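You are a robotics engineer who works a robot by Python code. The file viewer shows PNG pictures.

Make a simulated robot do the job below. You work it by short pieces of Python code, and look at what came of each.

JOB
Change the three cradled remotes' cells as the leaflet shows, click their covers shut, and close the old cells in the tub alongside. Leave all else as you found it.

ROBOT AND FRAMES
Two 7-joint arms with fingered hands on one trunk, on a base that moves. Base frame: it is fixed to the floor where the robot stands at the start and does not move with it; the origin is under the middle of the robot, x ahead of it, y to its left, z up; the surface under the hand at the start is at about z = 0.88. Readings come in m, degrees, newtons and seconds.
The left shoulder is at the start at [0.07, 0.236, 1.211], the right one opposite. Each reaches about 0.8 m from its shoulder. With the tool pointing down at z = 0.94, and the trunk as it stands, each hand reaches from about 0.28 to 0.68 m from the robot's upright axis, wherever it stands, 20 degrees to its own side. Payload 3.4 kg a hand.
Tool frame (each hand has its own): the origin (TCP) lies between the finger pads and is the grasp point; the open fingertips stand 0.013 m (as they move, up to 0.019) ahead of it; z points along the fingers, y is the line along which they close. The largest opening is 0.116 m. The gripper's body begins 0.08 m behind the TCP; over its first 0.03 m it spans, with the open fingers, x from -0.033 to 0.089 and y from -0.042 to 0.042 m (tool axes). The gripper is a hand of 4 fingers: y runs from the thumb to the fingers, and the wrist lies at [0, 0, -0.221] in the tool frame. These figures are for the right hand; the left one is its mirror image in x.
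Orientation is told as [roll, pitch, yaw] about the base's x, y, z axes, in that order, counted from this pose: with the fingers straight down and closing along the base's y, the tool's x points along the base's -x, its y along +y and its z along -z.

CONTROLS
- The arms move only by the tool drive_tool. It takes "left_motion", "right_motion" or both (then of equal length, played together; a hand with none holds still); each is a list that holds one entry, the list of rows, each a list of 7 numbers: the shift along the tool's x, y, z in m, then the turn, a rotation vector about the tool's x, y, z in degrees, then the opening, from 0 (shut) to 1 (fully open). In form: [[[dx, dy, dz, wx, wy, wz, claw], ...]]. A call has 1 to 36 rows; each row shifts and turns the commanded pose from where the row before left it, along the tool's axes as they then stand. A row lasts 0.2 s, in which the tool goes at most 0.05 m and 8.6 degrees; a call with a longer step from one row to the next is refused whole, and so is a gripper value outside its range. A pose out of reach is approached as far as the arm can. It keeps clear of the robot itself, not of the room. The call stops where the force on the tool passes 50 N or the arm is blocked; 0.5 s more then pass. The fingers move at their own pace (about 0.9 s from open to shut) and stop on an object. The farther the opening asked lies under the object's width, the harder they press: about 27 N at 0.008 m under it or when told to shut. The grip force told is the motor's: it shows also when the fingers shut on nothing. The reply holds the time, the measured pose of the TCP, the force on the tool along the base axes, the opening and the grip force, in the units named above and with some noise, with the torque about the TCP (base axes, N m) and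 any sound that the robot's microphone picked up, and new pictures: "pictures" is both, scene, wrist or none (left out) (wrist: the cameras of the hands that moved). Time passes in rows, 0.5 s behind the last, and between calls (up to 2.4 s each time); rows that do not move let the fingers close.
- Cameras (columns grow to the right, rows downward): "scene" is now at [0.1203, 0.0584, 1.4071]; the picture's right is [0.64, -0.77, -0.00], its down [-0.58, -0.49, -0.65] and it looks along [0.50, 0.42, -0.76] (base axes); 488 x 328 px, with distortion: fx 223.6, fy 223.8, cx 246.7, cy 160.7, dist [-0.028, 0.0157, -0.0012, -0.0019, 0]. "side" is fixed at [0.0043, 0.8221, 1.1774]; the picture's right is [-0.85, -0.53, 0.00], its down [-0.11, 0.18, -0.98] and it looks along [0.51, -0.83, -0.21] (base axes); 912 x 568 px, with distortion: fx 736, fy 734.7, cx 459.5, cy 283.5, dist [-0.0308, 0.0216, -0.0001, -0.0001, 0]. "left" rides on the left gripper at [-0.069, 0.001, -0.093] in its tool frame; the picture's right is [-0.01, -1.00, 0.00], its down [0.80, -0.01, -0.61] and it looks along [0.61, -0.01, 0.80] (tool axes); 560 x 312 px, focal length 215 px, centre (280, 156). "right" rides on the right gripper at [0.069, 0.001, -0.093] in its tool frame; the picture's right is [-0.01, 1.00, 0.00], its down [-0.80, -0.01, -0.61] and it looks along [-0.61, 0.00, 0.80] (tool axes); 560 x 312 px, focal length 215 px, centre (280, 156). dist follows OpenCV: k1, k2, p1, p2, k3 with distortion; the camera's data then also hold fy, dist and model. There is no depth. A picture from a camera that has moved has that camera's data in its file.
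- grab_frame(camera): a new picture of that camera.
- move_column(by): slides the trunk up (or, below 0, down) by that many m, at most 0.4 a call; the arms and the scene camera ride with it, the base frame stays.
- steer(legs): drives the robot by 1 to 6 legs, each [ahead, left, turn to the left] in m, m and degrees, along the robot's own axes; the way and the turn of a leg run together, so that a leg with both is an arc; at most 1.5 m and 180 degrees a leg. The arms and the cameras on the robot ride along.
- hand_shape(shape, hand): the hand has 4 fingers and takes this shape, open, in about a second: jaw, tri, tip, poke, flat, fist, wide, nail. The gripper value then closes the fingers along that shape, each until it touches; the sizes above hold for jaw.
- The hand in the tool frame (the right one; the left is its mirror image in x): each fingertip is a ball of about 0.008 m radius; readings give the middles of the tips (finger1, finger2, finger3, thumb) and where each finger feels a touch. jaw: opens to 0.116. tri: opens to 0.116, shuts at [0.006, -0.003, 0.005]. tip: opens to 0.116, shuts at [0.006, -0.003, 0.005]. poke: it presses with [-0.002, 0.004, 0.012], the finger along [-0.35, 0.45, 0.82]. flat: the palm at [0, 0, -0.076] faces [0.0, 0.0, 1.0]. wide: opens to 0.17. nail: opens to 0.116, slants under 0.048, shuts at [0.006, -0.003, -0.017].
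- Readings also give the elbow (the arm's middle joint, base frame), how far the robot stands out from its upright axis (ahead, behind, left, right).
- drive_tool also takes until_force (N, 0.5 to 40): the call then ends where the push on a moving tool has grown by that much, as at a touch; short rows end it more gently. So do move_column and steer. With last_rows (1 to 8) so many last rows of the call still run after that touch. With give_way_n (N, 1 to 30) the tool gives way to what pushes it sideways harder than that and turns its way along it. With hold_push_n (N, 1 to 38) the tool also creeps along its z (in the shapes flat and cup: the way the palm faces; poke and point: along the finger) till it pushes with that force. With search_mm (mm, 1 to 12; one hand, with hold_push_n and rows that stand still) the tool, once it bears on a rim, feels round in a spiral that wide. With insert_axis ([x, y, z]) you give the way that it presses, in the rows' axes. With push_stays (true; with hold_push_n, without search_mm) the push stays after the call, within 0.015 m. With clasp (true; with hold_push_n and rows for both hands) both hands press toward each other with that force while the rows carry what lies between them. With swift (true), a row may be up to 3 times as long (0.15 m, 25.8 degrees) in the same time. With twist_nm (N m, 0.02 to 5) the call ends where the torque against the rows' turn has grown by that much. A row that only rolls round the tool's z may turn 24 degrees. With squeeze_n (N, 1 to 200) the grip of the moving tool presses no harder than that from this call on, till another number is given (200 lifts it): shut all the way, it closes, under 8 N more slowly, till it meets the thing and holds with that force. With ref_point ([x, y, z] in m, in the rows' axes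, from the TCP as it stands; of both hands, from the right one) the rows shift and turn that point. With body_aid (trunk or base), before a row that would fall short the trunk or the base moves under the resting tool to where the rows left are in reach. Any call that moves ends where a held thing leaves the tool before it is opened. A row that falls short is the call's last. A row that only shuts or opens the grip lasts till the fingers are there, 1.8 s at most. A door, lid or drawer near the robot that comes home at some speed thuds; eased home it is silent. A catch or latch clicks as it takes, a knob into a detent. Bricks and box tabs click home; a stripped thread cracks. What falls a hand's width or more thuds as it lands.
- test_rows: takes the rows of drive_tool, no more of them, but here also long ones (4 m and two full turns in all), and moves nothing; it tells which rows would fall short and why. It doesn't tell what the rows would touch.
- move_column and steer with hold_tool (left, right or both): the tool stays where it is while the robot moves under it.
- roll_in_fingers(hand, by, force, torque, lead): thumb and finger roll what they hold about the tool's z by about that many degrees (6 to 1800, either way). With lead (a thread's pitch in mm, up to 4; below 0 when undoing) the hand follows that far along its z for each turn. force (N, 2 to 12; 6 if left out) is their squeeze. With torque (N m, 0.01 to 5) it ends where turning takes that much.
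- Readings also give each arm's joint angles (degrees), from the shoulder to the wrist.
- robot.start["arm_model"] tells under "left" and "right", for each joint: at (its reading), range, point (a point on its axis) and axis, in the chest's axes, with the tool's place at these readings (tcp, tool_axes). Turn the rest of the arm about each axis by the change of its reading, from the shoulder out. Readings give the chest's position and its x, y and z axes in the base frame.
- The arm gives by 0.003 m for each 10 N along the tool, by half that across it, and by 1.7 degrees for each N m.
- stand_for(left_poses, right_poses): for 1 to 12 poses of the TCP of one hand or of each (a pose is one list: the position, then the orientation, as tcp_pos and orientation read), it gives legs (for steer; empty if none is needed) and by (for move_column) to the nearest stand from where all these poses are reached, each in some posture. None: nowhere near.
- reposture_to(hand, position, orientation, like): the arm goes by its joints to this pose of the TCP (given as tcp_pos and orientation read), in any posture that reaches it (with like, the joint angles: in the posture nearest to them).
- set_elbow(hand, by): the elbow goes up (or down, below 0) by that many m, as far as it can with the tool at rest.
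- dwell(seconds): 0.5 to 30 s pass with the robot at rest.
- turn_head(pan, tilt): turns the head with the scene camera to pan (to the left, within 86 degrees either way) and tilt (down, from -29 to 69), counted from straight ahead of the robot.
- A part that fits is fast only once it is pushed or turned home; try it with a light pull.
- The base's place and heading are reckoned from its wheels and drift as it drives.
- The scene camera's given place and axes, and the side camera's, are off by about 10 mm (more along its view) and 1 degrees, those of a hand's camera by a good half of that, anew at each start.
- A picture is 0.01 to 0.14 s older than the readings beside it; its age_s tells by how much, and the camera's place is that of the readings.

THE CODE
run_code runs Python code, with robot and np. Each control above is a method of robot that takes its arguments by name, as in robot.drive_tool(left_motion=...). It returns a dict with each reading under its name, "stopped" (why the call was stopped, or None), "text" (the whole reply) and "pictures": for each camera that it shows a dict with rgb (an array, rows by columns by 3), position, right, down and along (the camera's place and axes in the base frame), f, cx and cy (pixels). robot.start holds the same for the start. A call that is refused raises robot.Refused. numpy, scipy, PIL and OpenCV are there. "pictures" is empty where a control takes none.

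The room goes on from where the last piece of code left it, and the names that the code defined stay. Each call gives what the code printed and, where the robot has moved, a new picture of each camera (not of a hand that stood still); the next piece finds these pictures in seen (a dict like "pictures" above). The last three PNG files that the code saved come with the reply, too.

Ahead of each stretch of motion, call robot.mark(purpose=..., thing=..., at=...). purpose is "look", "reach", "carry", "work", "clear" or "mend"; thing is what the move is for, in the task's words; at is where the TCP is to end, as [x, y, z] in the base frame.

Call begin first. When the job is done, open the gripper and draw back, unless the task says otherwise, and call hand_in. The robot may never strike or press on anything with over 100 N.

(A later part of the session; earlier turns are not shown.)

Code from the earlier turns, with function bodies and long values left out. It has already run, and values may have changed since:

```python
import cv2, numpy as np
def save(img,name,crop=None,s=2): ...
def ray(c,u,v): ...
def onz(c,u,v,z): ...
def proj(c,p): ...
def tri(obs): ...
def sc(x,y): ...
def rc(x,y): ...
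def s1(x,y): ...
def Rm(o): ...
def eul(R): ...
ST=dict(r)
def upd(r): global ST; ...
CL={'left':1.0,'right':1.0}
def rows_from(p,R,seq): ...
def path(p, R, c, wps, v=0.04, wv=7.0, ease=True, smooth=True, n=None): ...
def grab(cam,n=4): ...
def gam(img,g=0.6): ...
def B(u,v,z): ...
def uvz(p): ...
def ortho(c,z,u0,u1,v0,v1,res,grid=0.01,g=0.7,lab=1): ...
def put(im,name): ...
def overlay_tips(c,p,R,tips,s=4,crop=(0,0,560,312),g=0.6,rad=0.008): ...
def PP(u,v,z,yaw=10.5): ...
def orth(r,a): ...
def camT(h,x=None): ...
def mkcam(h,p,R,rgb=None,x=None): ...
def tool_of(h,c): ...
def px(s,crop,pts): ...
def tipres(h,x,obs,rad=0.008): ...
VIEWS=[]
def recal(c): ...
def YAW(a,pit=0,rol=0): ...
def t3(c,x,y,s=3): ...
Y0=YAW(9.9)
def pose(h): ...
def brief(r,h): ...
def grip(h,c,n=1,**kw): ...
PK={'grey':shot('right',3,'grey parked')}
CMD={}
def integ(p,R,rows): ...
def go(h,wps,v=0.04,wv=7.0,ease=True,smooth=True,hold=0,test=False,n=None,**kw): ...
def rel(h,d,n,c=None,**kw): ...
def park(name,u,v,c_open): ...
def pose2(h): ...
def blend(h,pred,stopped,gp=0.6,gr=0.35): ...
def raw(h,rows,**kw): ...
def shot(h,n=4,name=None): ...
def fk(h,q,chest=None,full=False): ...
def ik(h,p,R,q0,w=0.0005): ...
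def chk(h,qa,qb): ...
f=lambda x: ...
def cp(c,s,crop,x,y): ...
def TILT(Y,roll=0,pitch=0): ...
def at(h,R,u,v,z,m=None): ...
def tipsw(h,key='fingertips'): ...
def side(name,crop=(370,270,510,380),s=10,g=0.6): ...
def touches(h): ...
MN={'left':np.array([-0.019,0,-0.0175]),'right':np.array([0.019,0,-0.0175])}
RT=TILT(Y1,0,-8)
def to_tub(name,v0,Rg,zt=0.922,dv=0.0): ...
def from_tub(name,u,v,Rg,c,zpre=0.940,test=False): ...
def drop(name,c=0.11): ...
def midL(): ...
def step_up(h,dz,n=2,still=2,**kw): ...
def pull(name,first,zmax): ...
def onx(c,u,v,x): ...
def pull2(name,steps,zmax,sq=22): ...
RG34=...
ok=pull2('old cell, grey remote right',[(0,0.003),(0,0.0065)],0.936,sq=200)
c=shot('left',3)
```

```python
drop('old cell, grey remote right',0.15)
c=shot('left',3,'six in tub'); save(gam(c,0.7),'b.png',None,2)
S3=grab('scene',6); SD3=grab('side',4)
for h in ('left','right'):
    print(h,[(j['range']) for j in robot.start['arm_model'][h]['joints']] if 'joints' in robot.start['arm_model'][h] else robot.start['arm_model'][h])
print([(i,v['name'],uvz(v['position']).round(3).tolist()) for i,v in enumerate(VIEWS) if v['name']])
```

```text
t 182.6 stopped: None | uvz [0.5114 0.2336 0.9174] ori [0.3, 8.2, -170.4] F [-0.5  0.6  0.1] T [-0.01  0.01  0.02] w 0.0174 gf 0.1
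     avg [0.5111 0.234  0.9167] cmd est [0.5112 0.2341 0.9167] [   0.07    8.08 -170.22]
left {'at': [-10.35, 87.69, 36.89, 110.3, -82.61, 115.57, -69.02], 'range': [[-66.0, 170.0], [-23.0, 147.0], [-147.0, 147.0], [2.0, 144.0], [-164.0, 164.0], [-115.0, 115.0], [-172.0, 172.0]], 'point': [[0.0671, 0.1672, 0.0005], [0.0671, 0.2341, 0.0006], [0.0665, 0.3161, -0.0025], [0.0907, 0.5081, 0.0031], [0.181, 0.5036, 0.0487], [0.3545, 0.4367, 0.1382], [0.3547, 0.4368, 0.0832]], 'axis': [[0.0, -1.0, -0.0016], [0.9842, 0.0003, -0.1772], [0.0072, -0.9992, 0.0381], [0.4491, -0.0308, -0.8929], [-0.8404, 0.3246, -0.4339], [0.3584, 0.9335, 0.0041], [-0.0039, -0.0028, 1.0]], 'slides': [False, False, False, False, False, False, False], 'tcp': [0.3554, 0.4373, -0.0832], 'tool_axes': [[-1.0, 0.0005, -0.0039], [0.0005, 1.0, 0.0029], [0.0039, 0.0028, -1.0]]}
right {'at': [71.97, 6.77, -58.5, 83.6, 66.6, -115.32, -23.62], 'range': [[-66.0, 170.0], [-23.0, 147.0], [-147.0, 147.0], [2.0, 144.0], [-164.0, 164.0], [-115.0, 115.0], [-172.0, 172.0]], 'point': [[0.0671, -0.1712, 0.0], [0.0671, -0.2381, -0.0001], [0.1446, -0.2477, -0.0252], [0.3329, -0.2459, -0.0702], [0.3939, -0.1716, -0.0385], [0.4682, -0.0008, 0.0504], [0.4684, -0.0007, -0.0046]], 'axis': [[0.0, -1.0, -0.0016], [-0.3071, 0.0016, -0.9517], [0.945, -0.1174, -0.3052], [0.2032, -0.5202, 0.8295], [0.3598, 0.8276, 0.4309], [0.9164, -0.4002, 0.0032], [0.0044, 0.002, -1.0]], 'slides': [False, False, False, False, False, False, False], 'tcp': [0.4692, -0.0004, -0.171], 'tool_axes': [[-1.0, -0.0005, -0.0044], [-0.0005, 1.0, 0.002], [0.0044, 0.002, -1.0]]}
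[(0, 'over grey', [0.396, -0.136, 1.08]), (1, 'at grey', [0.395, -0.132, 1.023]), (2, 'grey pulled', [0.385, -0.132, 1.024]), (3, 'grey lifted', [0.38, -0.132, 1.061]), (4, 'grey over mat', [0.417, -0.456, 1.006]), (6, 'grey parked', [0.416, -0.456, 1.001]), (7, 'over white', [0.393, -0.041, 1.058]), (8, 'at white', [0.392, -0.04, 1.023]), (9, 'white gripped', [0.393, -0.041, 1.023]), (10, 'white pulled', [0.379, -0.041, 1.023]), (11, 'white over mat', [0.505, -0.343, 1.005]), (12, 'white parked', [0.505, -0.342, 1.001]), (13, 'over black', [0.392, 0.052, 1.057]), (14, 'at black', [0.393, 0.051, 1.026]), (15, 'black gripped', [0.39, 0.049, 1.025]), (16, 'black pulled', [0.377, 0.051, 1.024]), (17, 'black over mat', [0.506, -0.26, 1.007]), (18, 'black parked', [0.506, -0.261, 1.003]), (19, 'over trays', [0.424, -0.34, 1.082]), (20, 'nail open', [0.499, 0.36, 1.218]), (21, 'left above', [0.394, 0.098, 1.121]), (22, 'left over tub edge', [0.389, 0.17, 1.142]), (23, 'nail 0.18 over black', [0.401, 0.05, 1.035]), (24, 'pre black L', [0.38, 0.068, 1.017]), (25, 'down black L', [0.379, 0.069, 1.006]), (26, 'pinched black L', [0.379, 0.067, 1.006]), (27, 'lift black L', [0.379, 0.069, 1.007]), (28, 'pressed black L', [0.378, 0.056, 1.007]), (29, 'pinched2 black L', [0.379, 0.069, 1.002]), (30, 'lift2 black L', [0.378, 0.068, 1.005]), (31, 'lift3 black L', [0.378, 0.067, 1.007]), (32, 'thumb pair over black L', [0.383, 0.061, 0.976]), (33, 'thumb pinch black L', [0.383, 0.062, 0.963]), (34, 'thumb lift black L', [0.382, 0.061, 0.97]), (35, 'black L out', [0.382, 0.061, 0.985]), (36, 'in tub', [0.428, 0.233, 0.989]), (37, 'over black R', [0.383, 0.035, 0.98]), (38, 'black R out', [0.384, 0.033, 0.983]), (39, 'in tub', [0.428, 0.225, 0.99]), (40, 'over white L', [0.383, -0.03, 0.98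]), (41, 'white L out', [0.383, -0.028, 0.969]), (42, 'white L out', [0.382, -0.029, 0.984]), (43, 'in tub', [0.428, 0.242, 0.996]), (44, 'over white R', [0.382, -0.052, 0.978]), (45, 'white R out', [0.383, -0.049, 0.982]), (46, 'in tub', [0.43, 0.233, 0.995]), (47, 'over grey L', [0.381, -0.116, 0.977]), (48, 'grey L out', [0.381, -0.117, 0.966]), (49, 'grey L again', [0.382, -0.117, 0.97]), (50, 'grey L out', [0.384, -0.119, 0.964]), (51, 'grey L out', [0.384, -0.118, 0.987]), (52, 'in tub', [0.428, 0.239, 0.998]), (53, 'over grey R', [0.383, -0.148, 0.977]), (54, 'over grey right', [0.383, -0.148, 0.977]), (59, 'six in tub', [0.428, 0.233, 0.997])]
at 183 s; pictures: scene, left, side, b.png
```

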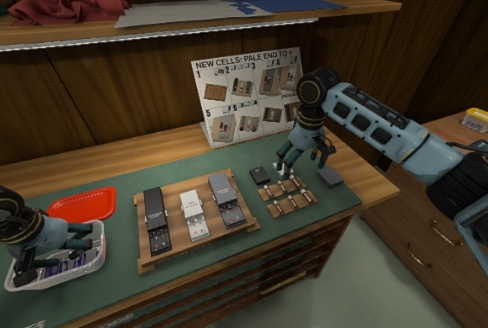

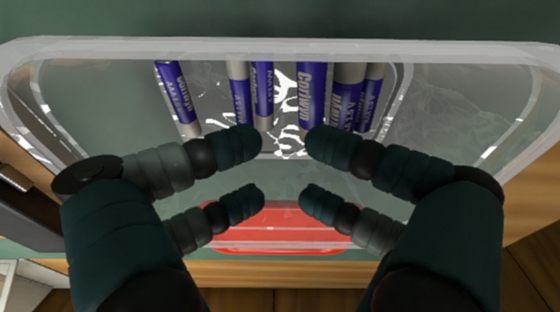

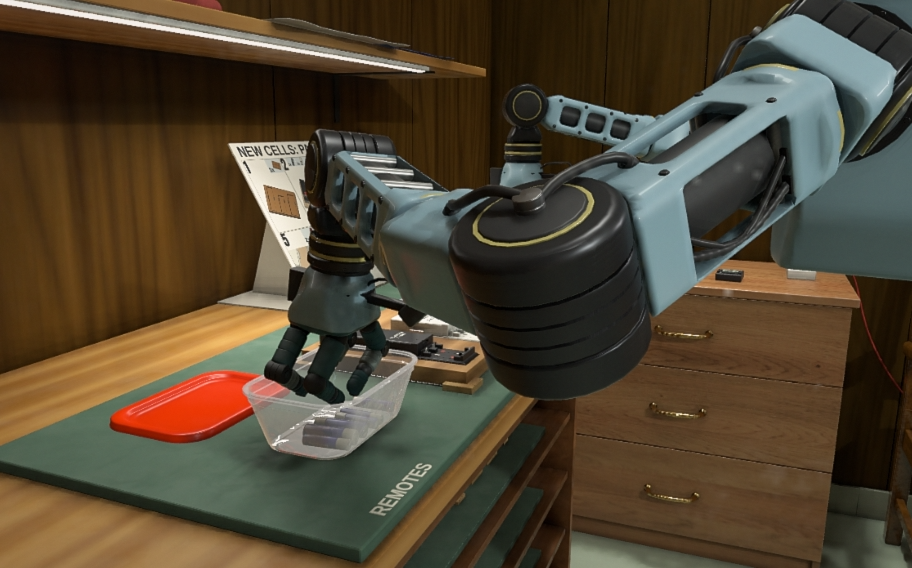

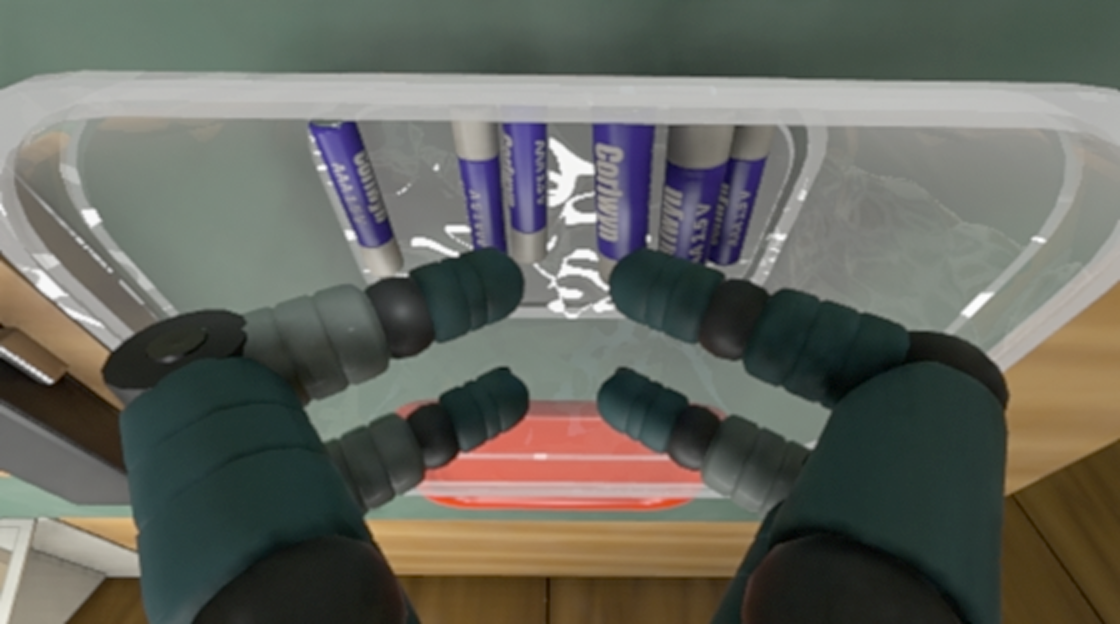

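```python
YL=YAW(99.9)
p=uvz(CMD['left'][0])
wl=[(B(p[0],p[1],0.96),RT,0.15,0.03),(B(p[0],p[1],0.985),TILT(YAW(180),0,-4),0.3),(B(0.515,0.24,1.03),YL,1.0)]
go('left',wl,v=0.04,wv=8,test=True)
```

```text
14 rows every row is in reach
left fingertips at the last pose, as now bent (base frame): [[0.447, 0.341, 1.047], [0.454, 0.303, 1.046], [0.487, 0.309, 1.046], [0.481, 0.347, 1.046]]
at 183 s; pictures: scene, side
```

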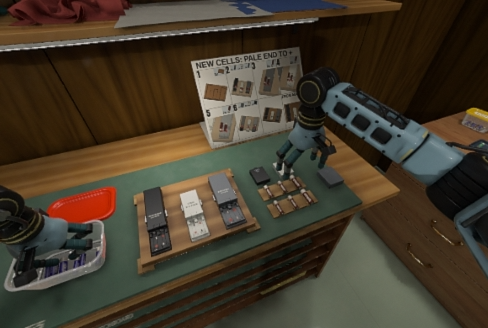

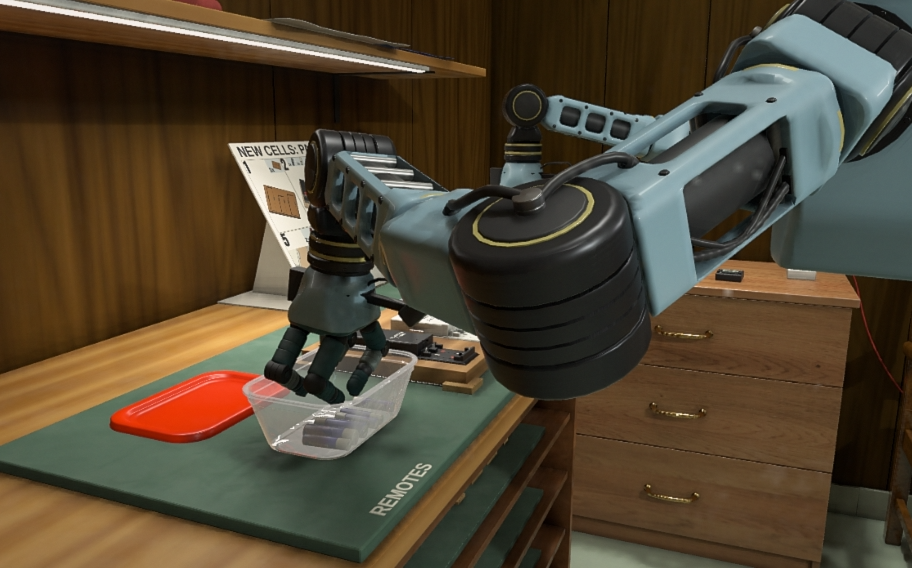

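```python
robot.mark(purpose='clear',thing='old cells in the tub',at=B(0.515,0.24,1.03).tolist())
r=go('left',wl,v=0.04,wv=8)
LV4=shot('left',4,'over tub yaw100'); save(gam(LV4,0.7),'b.png',None,2)
VT2=shot('right',4,'over trays 2')
put(ortho(VT2,0.902,0.40,0.57,-0.40,-0.23,0.00017,0.01,0.7,1),'a.png'); save(gam(VT2,0.7),'c.png',None,2)
print(ST['left_joints'] if 'left_joints' in ST else [k for k in ST])
```

```text
t 186.0 stopped: None | uvz [0.517  0.2399 1.0287] ori [0.2, 0.2, 99.8] F [ 0.4 -0.3  1.1] T [0.01 0.01 0.  ] w 0.1153 gf 0.0
     avg [0.5169 0.2408 1.0289] cmd est [0.5163 0.2406 1.0292] [ 0.03  0.03 99.87]
['stopped', 'text', 'time', 'left_tcp_pos', 'left_orientation', 'left_force', 'left_torque', 'left_grip_width', 'left_grasp_force', 'left_shape', 'left_fingertips', 'left_joint angles', 'left_elbow', 'right_tcp_pos', 'right_orientation', 'right_force', 'right_torque', 'right_grip_width', 'right_grasp_force', 'right_shape', 'right_fingertips', 'right_joint angles', 'right_elbow', 'trunk travel left (down, up)', 'robot x, y, heading', 'stands out', 'chest position', 'chest axes', 'head pan, tilt', 'pictures', "right joints allow a turn about the tool's z of", 'left_mean force', 'right_mean force', 'right_touch', 'heard', 'stopped in row 5 (right hand)', 'stopped in row 4 (right hand)', 'right_p2', "left joints allow a turn about the tool's z of", 'left_p2', 'left_touch', 'stopped in row 10 (left hand)']
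at 186 s; pictures: scene, left, side, b.png, a.png, c.png
```

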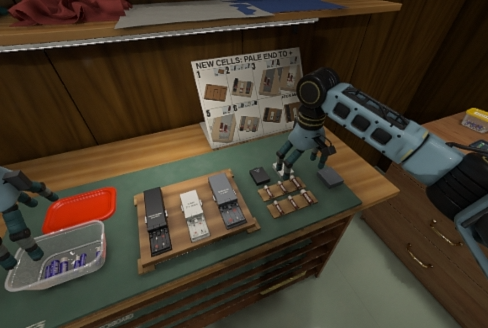

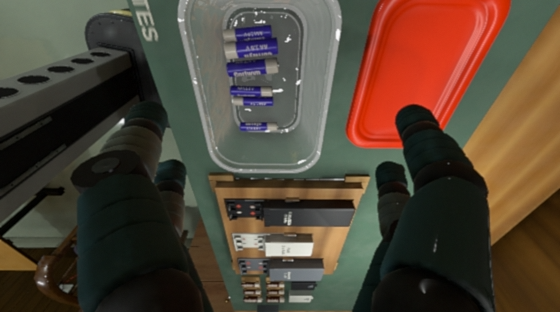

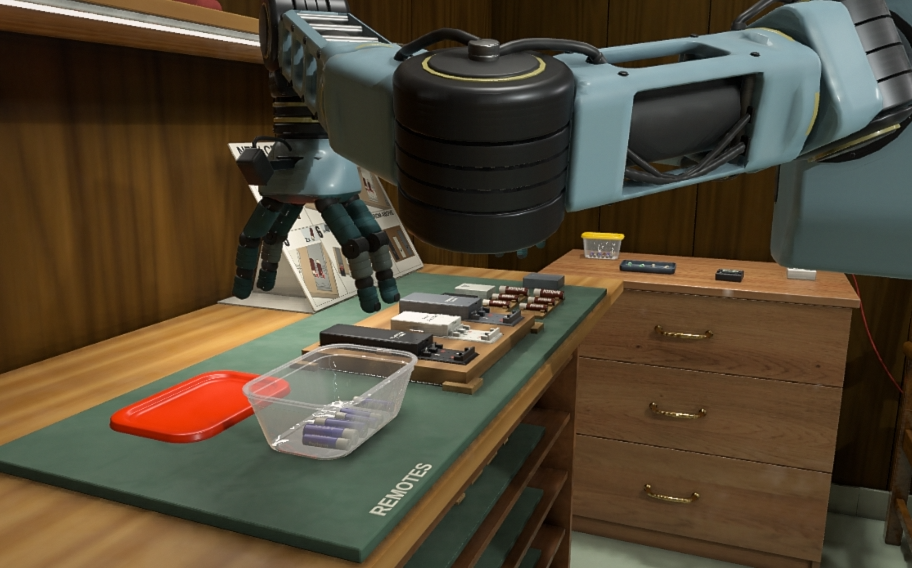

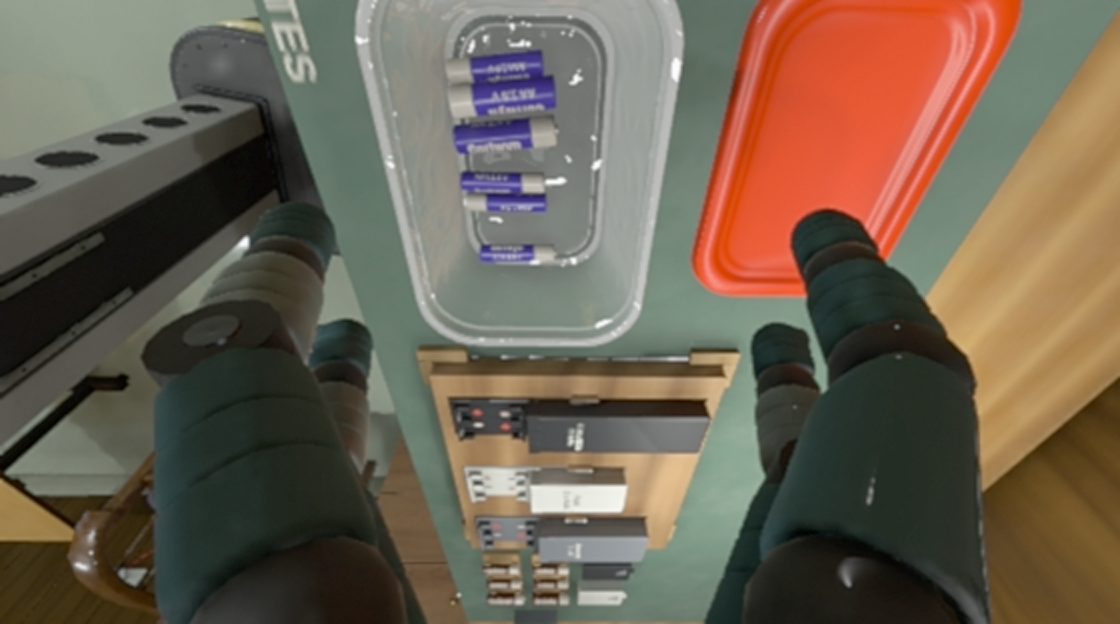

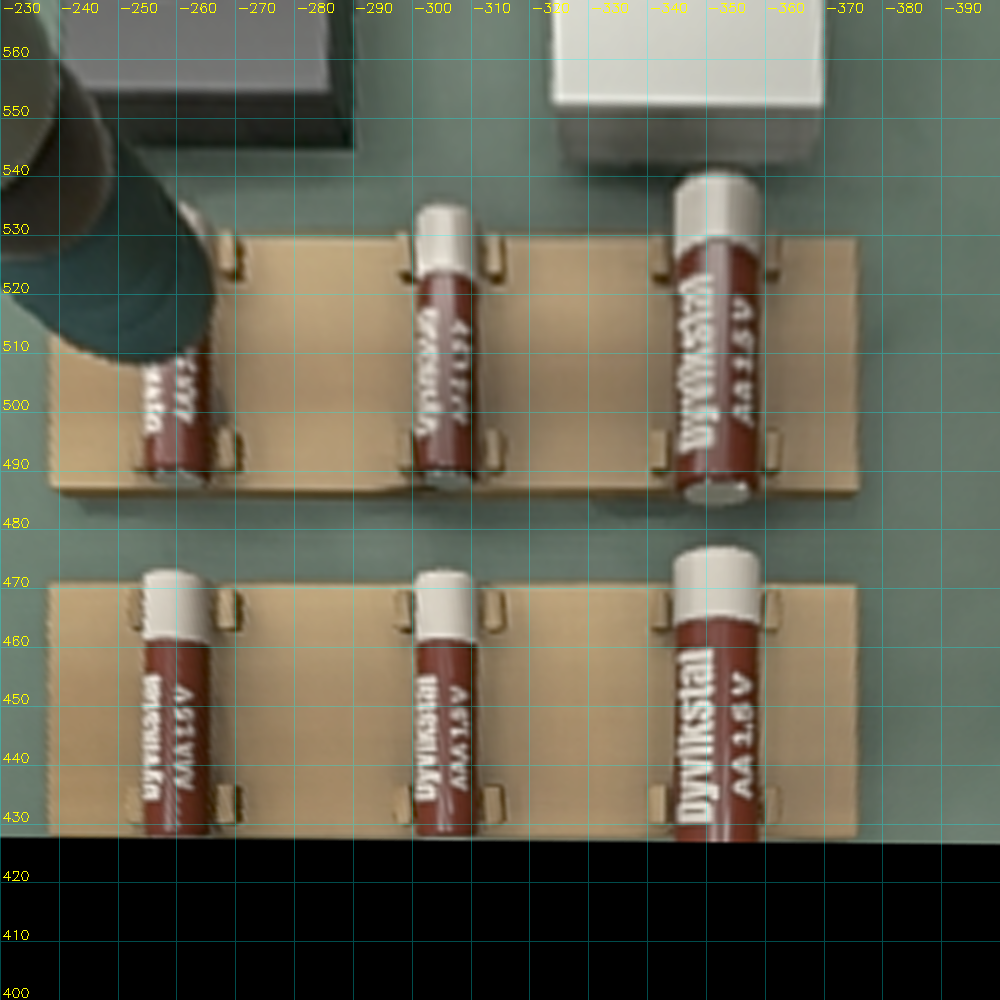

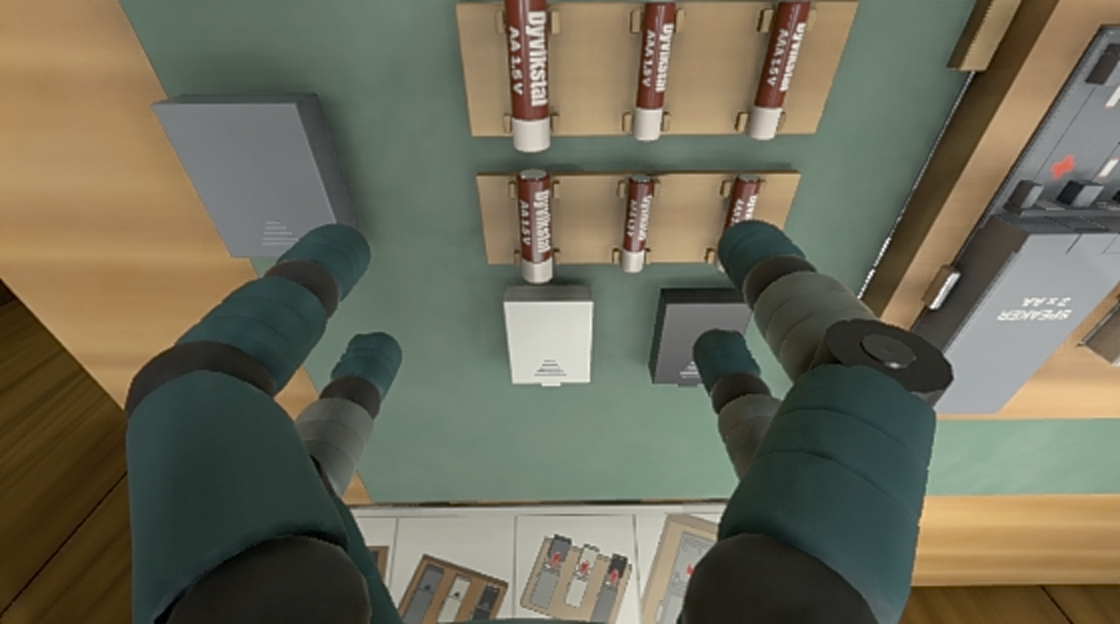

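```python
ims=[]
for c in (VT2,PK['black'],PK['white'],VIEWS[54],VIEWS[6]):
    ims.append(ortho(c,0.897,0.415,0.555,-0.39,-0.23,0.00028,0.01,0.7,2))
ims.append(ortho(S3,0.897,0.415,0.555,-0.39,-0.23,0.00028,0.01,0.7,2))
put(np.vstack([np.hstack(ims[:3]),np.hstack(ims[3:])]),'a.png')
```

```text
at 186 s; pictures: a.png
```

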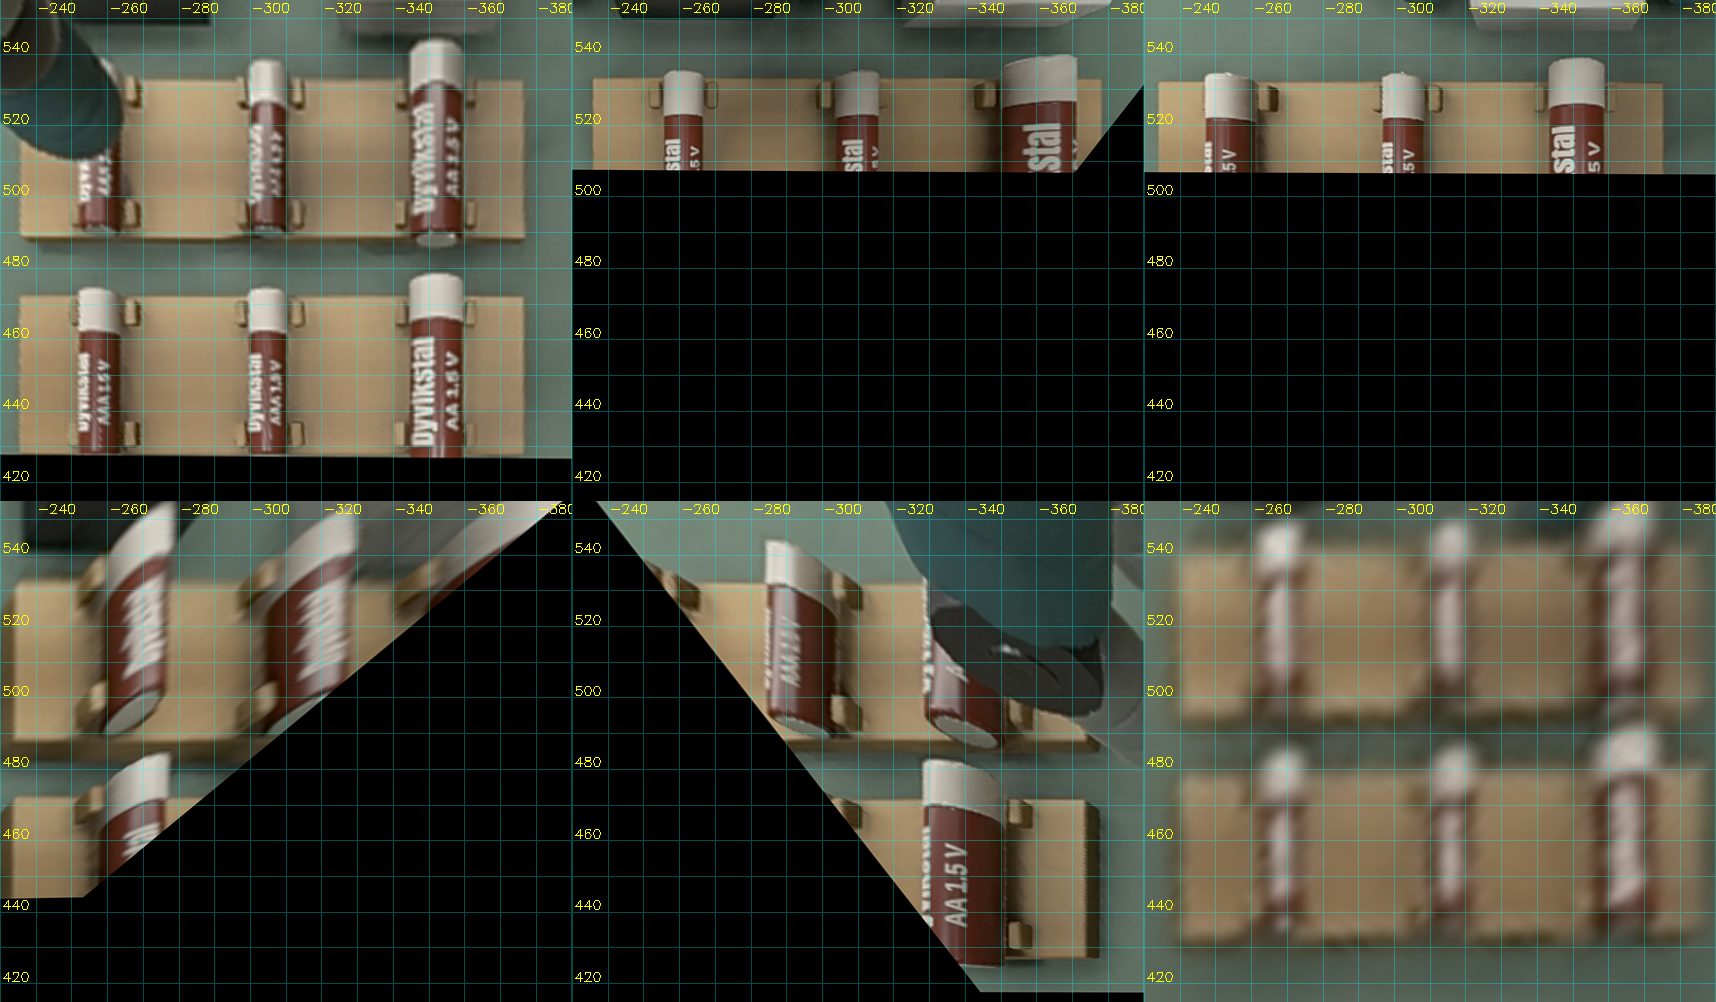

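```python
save(gam(VIEWS[54],0.7),'a.png',(380,0,560,170),6)
save(gam(VIEWS[47],0.7),'b.png',(330,0,560,170),5)
save(gam(LV4,0.7),'c.png',(215,190,295,285),11)
```

```text
at 186 s; pictures: a.png, b.png, c.png
```

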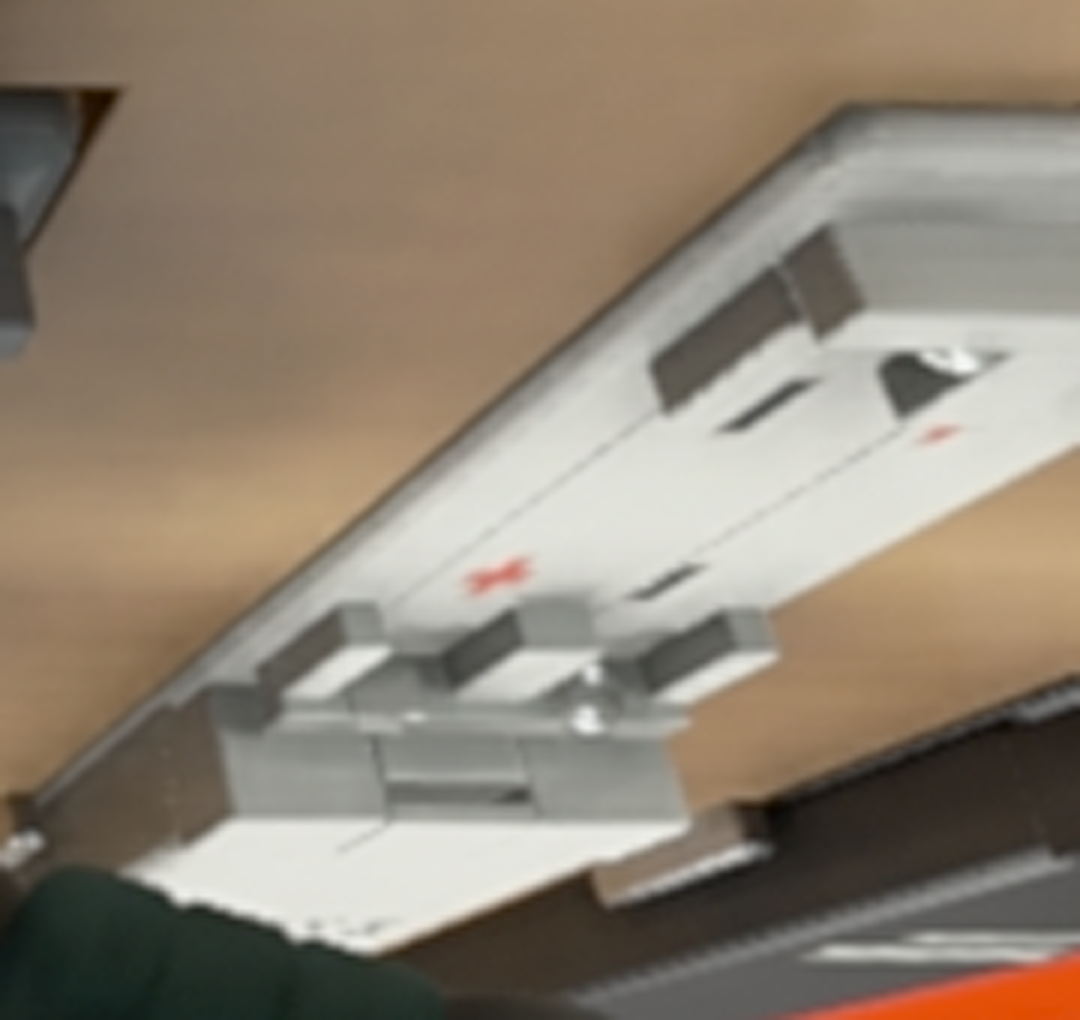

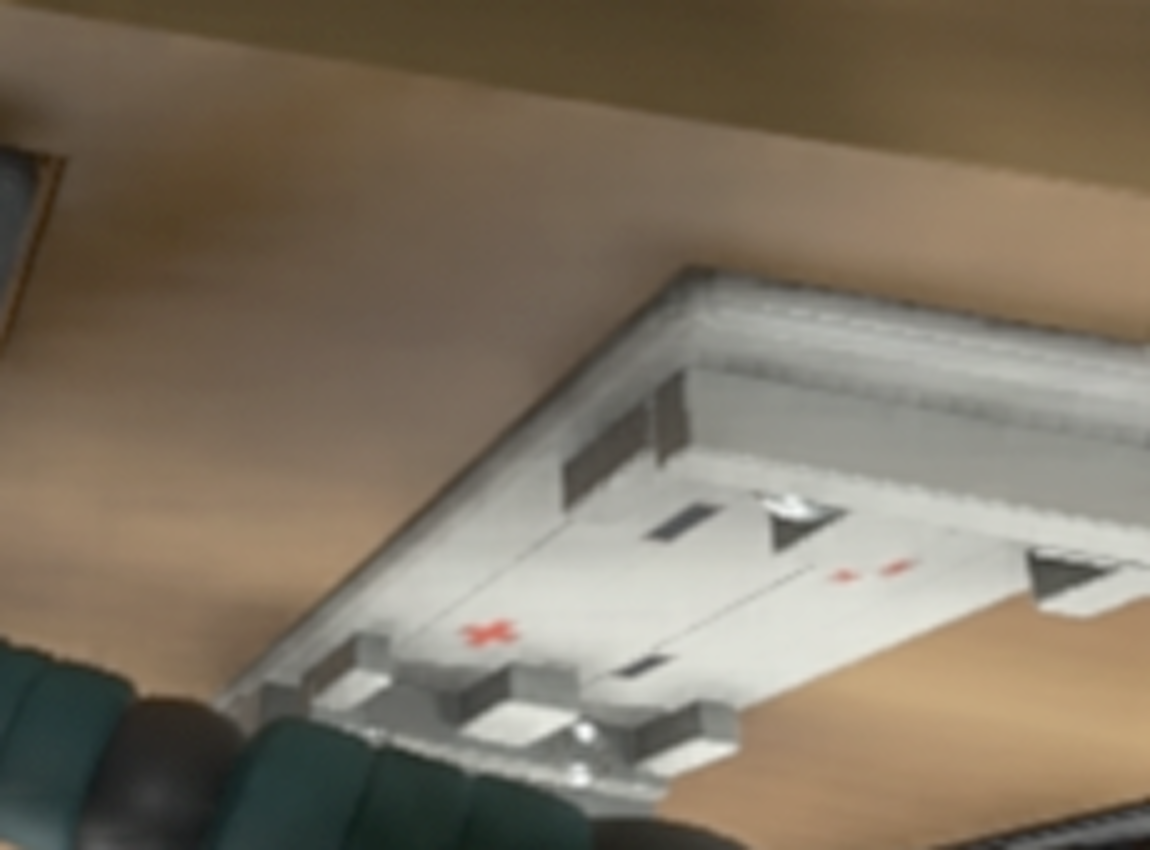

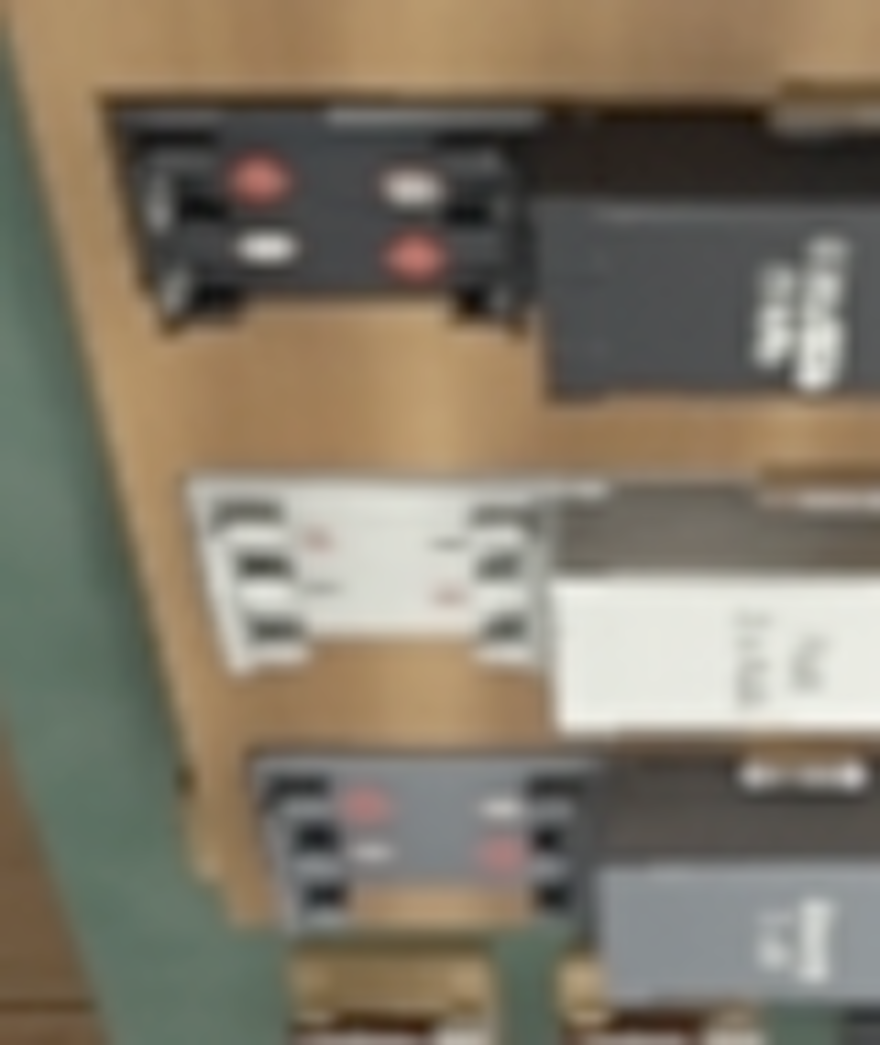

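```python
mR=MN['right']
Y2=YAW(9.9-180)
RP=TILT(Y0,0,-20); RQ=TILT(Y2,0,20); RI=TILT(Y0,0,-28)
print(uvz(RP@[0,0,1]),uvz(RQ@[0,0,1]),uvz(RQ@[1,0,0]))
for v in (-0.2595,-0.3055,-0.3515):
    w=[(at('right',YAW(-80),0.47,v,0.97,mR),YAW(-80),0.15),(at('right',RQ,0.45,v,0.94,mR),RQ,0.15),(at('right',RQ,0.45,v,0.909,mR),RQ,0.15)]
    go('right',w,v=0.045,wv=8.3,test=True)
```

```text
[ 0.342   0.     -0.9397] [-0.342  -0.     -0.9397] [ 0.9397 -0.     -0.342 ]
24 rows every row is in reach
right fingertips at the last pose, as now bent (base frame): [[0.489, -0.233, 0.888], [0.454, -0.239, 0.901], [0.436, -0.132, 0.901], [0.47, -0.126, 0.888]]
24 rows every row is in reach
right fingertips at the last pose, as now bent (base frame): [[0.497, -0.278, 0.888], [0.462, -0.284, 0.9], [0.443, -0.178, 0.901], [0.478, -0.172, 0.888]]
24 rows every row is in reach
right fingertips at the last pose, as now bent (base frame): [[0.505, -0.323, 0.887], [0.47, -0.329, 0.9], [0.451, -0.223, 0.901], [0.486, -0.217, 0.888]]
at 186 s; pictures: scene, side
```

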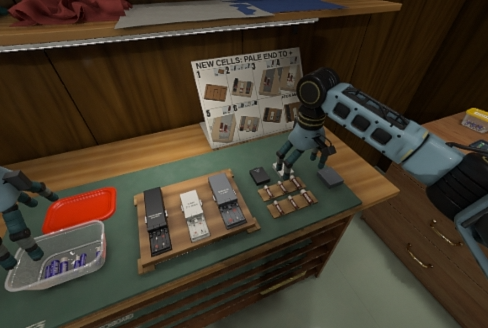

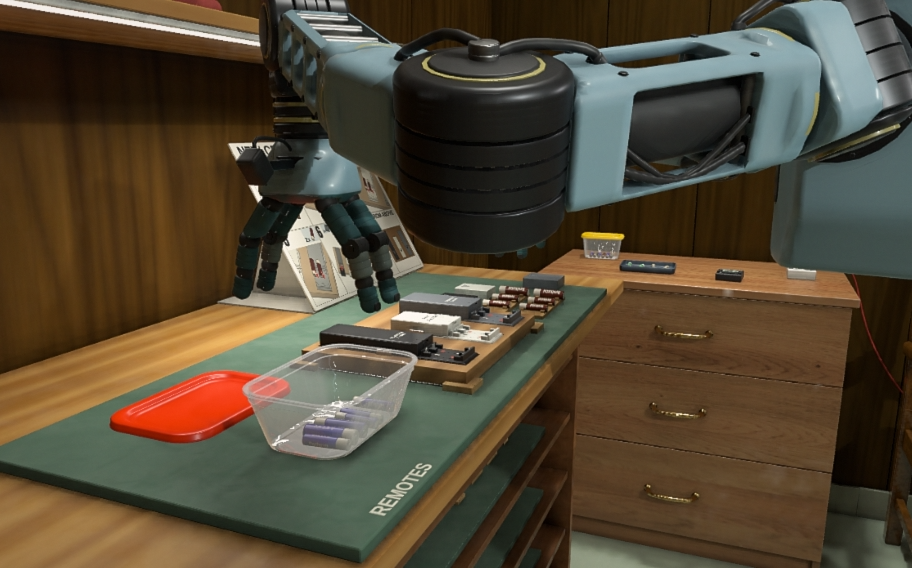

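```python
robot.mark(purpose='reach',thing='new AAA cell for the black remote, right slot',at=at('right',RP,0.5105,-0.2595,0.909,mR).tolist())
upd(robot.hand_shape(shape='nail',hand='right')); CL['right']=1.0
w=[(at('right',RP,0.508,-0.266,0.965,mR),RP,0.16),(at('right',RP,0.5105,-0.2595,0.928,mR),RP,0.125,0.02)]
r=go('right',w,v=0.025,wv=6)
print(tipsw('right'))
c=shot('right',4,'over new1'); save(gam(c,0.7),'b.png',None,2)
put(ortho(c,0.903,0.475,0.555,-0.30,-0.22,0.0001,0.005,0.7,2),'a.png')
```

```text
t 189.0 stopped: None | uvz [ 0.5355 -0.2583  0.9173] ori [0.0, -20.1, 9.7] F [ 0.1  0.5 -0.4] T [ 0.01  0.02 -0.01] w 0.0152 gf 0.0
     avg [ 0.5355 -0.2589  0.9186] cmd est [ 0.5352 -0.259   0.9184] [  0.02 -20.01   9.82]
[[ 0.5115 -0.2439  0.9296]
 [ 0.5467 -0.2436  0.9428]
 [ 0.5466 -0.2737  0.9413]
 [ 0.5113 -0.2728  0.9289]]
at 189 s; pictures: scene, right, side, b.png, a.png
```

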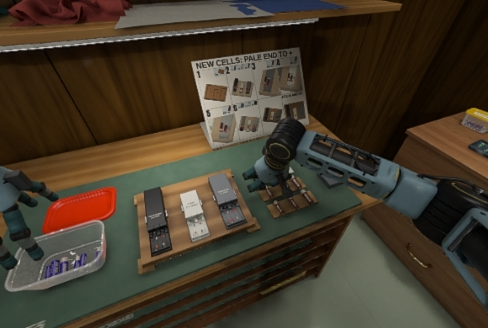

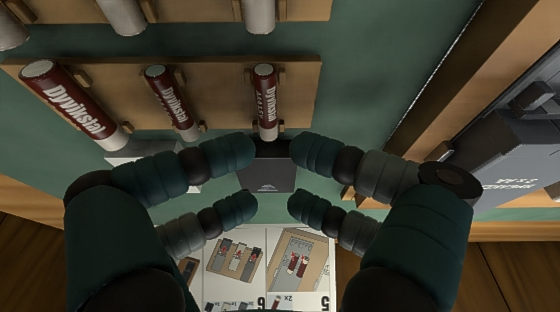

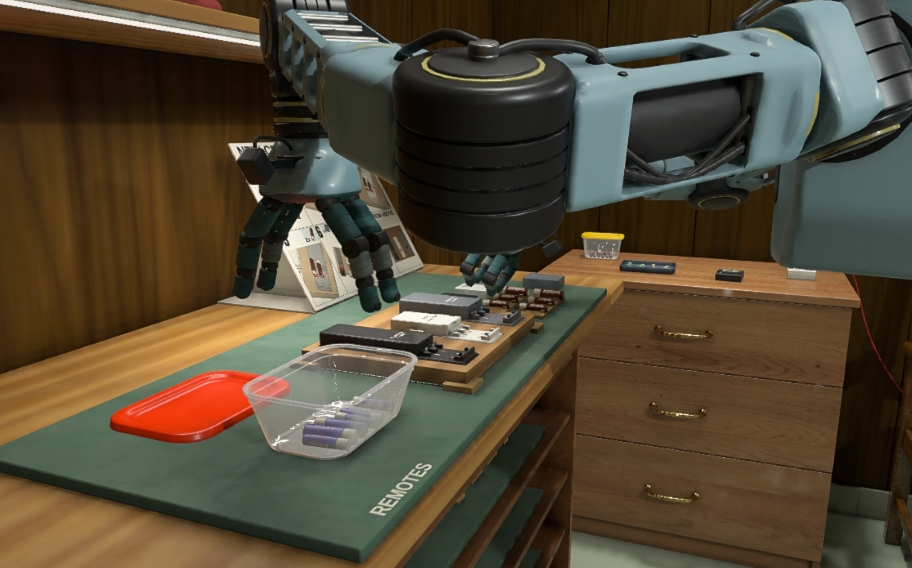

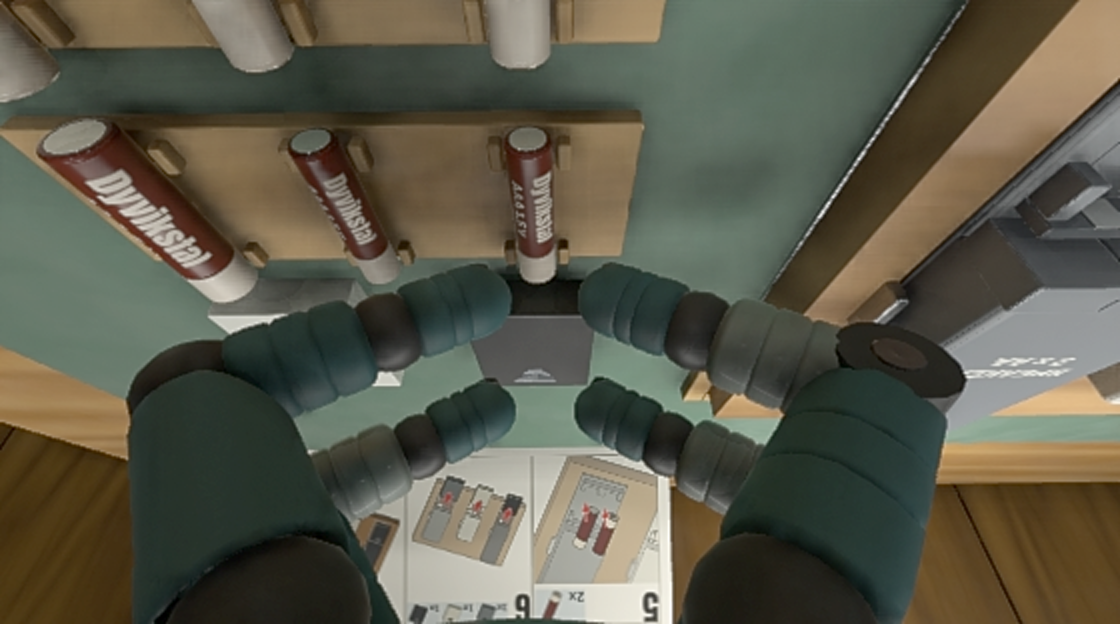

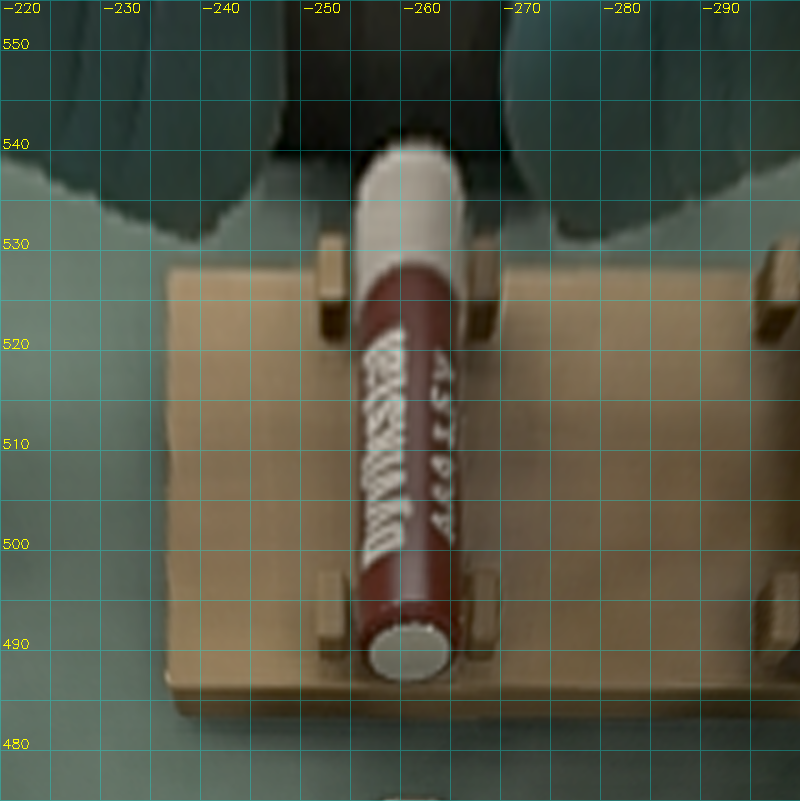

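```python
def mid(h='right'):
    t=tipsw(h); return (t[0]+t[3])/2
def cmid(h='right'): return uvz(CMD[h][0]+CMD[h][1]@MN[h])
m=mid(); print(m,cmid())
r=rel('right',(0.5118-m[0],-0.2609-m[1],0.9083-m[2]),3)
print(mid())
if not r['stopped']:
    r=grip('right',0.0,n=1,squeeze_n=10); touches('right'); print(tipsw('right'))
c=shot('right',4,'pinched new1'); save(gam(c,0.7),'b.png',(170,0,390,220),4)
```

```text
[ 0.5114 -0.2583  0.9293] [ 0.5113 -0.259   0.9284]
t 190.2 stopped: None | uvz [ 0.5338 -0.2599  0.8978] ori [0.0, -20.1, 9.9] F [ 1.5 -0.3  4.4] T [-0.01  0.08  0.  ] w 0.0139 gf 0.1
    right_touch: [[0.0226, 0.0132, -0.0081], -, -, [0.0224, -0.0121, -0.0083]]
     avg [ 0.5337 -0.261   0.8991] cmd est [ 0.5356 -0.2616  0.8975] [  0.02 -20.01   9.82]
[ 0.5096 -0.2613  0.9093]
t 191.1 stopped: None | uvz [ 0.5334 -0.2598  0.8977] ori [0.1, -20.0, 9.7] F [-0.3 -0.   2.9] T [-0.03  0.08  0.  ] w 0.0025 gf 5.4
    right_touch: [[0.0217, 0.0066, -0.0116], -, -, [0.0221, -0.0061, -0.0109]]
     avg [ 0.5333 -0.2608  0.899 ] cmd est [ 0.5356 -0.2616  0.8975] [  0.02 -20.01   9.82]
   f1 touch [ 0.509  -0.2542  0.9025] tip [ 0.5088 -0.2489  0.9096] rel mm [ 0.2 -5.3 -7.1]
   th touch [ 0.5088 -0.2669  0.9017] tip [ 0.5087 -0.2716  0.9087] rel mm [ 0.1  4.7 -7. ]
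[[ 0.5088 -0.2489  0.9096]
 [ 0.5451 -0.254   0.9213]
 [ 0.5448 -0.2679  0.9211]
 [ 0.5087 -0.2716  0.9087]]
at 191 s; pictures: scene, right, side, b.png
```

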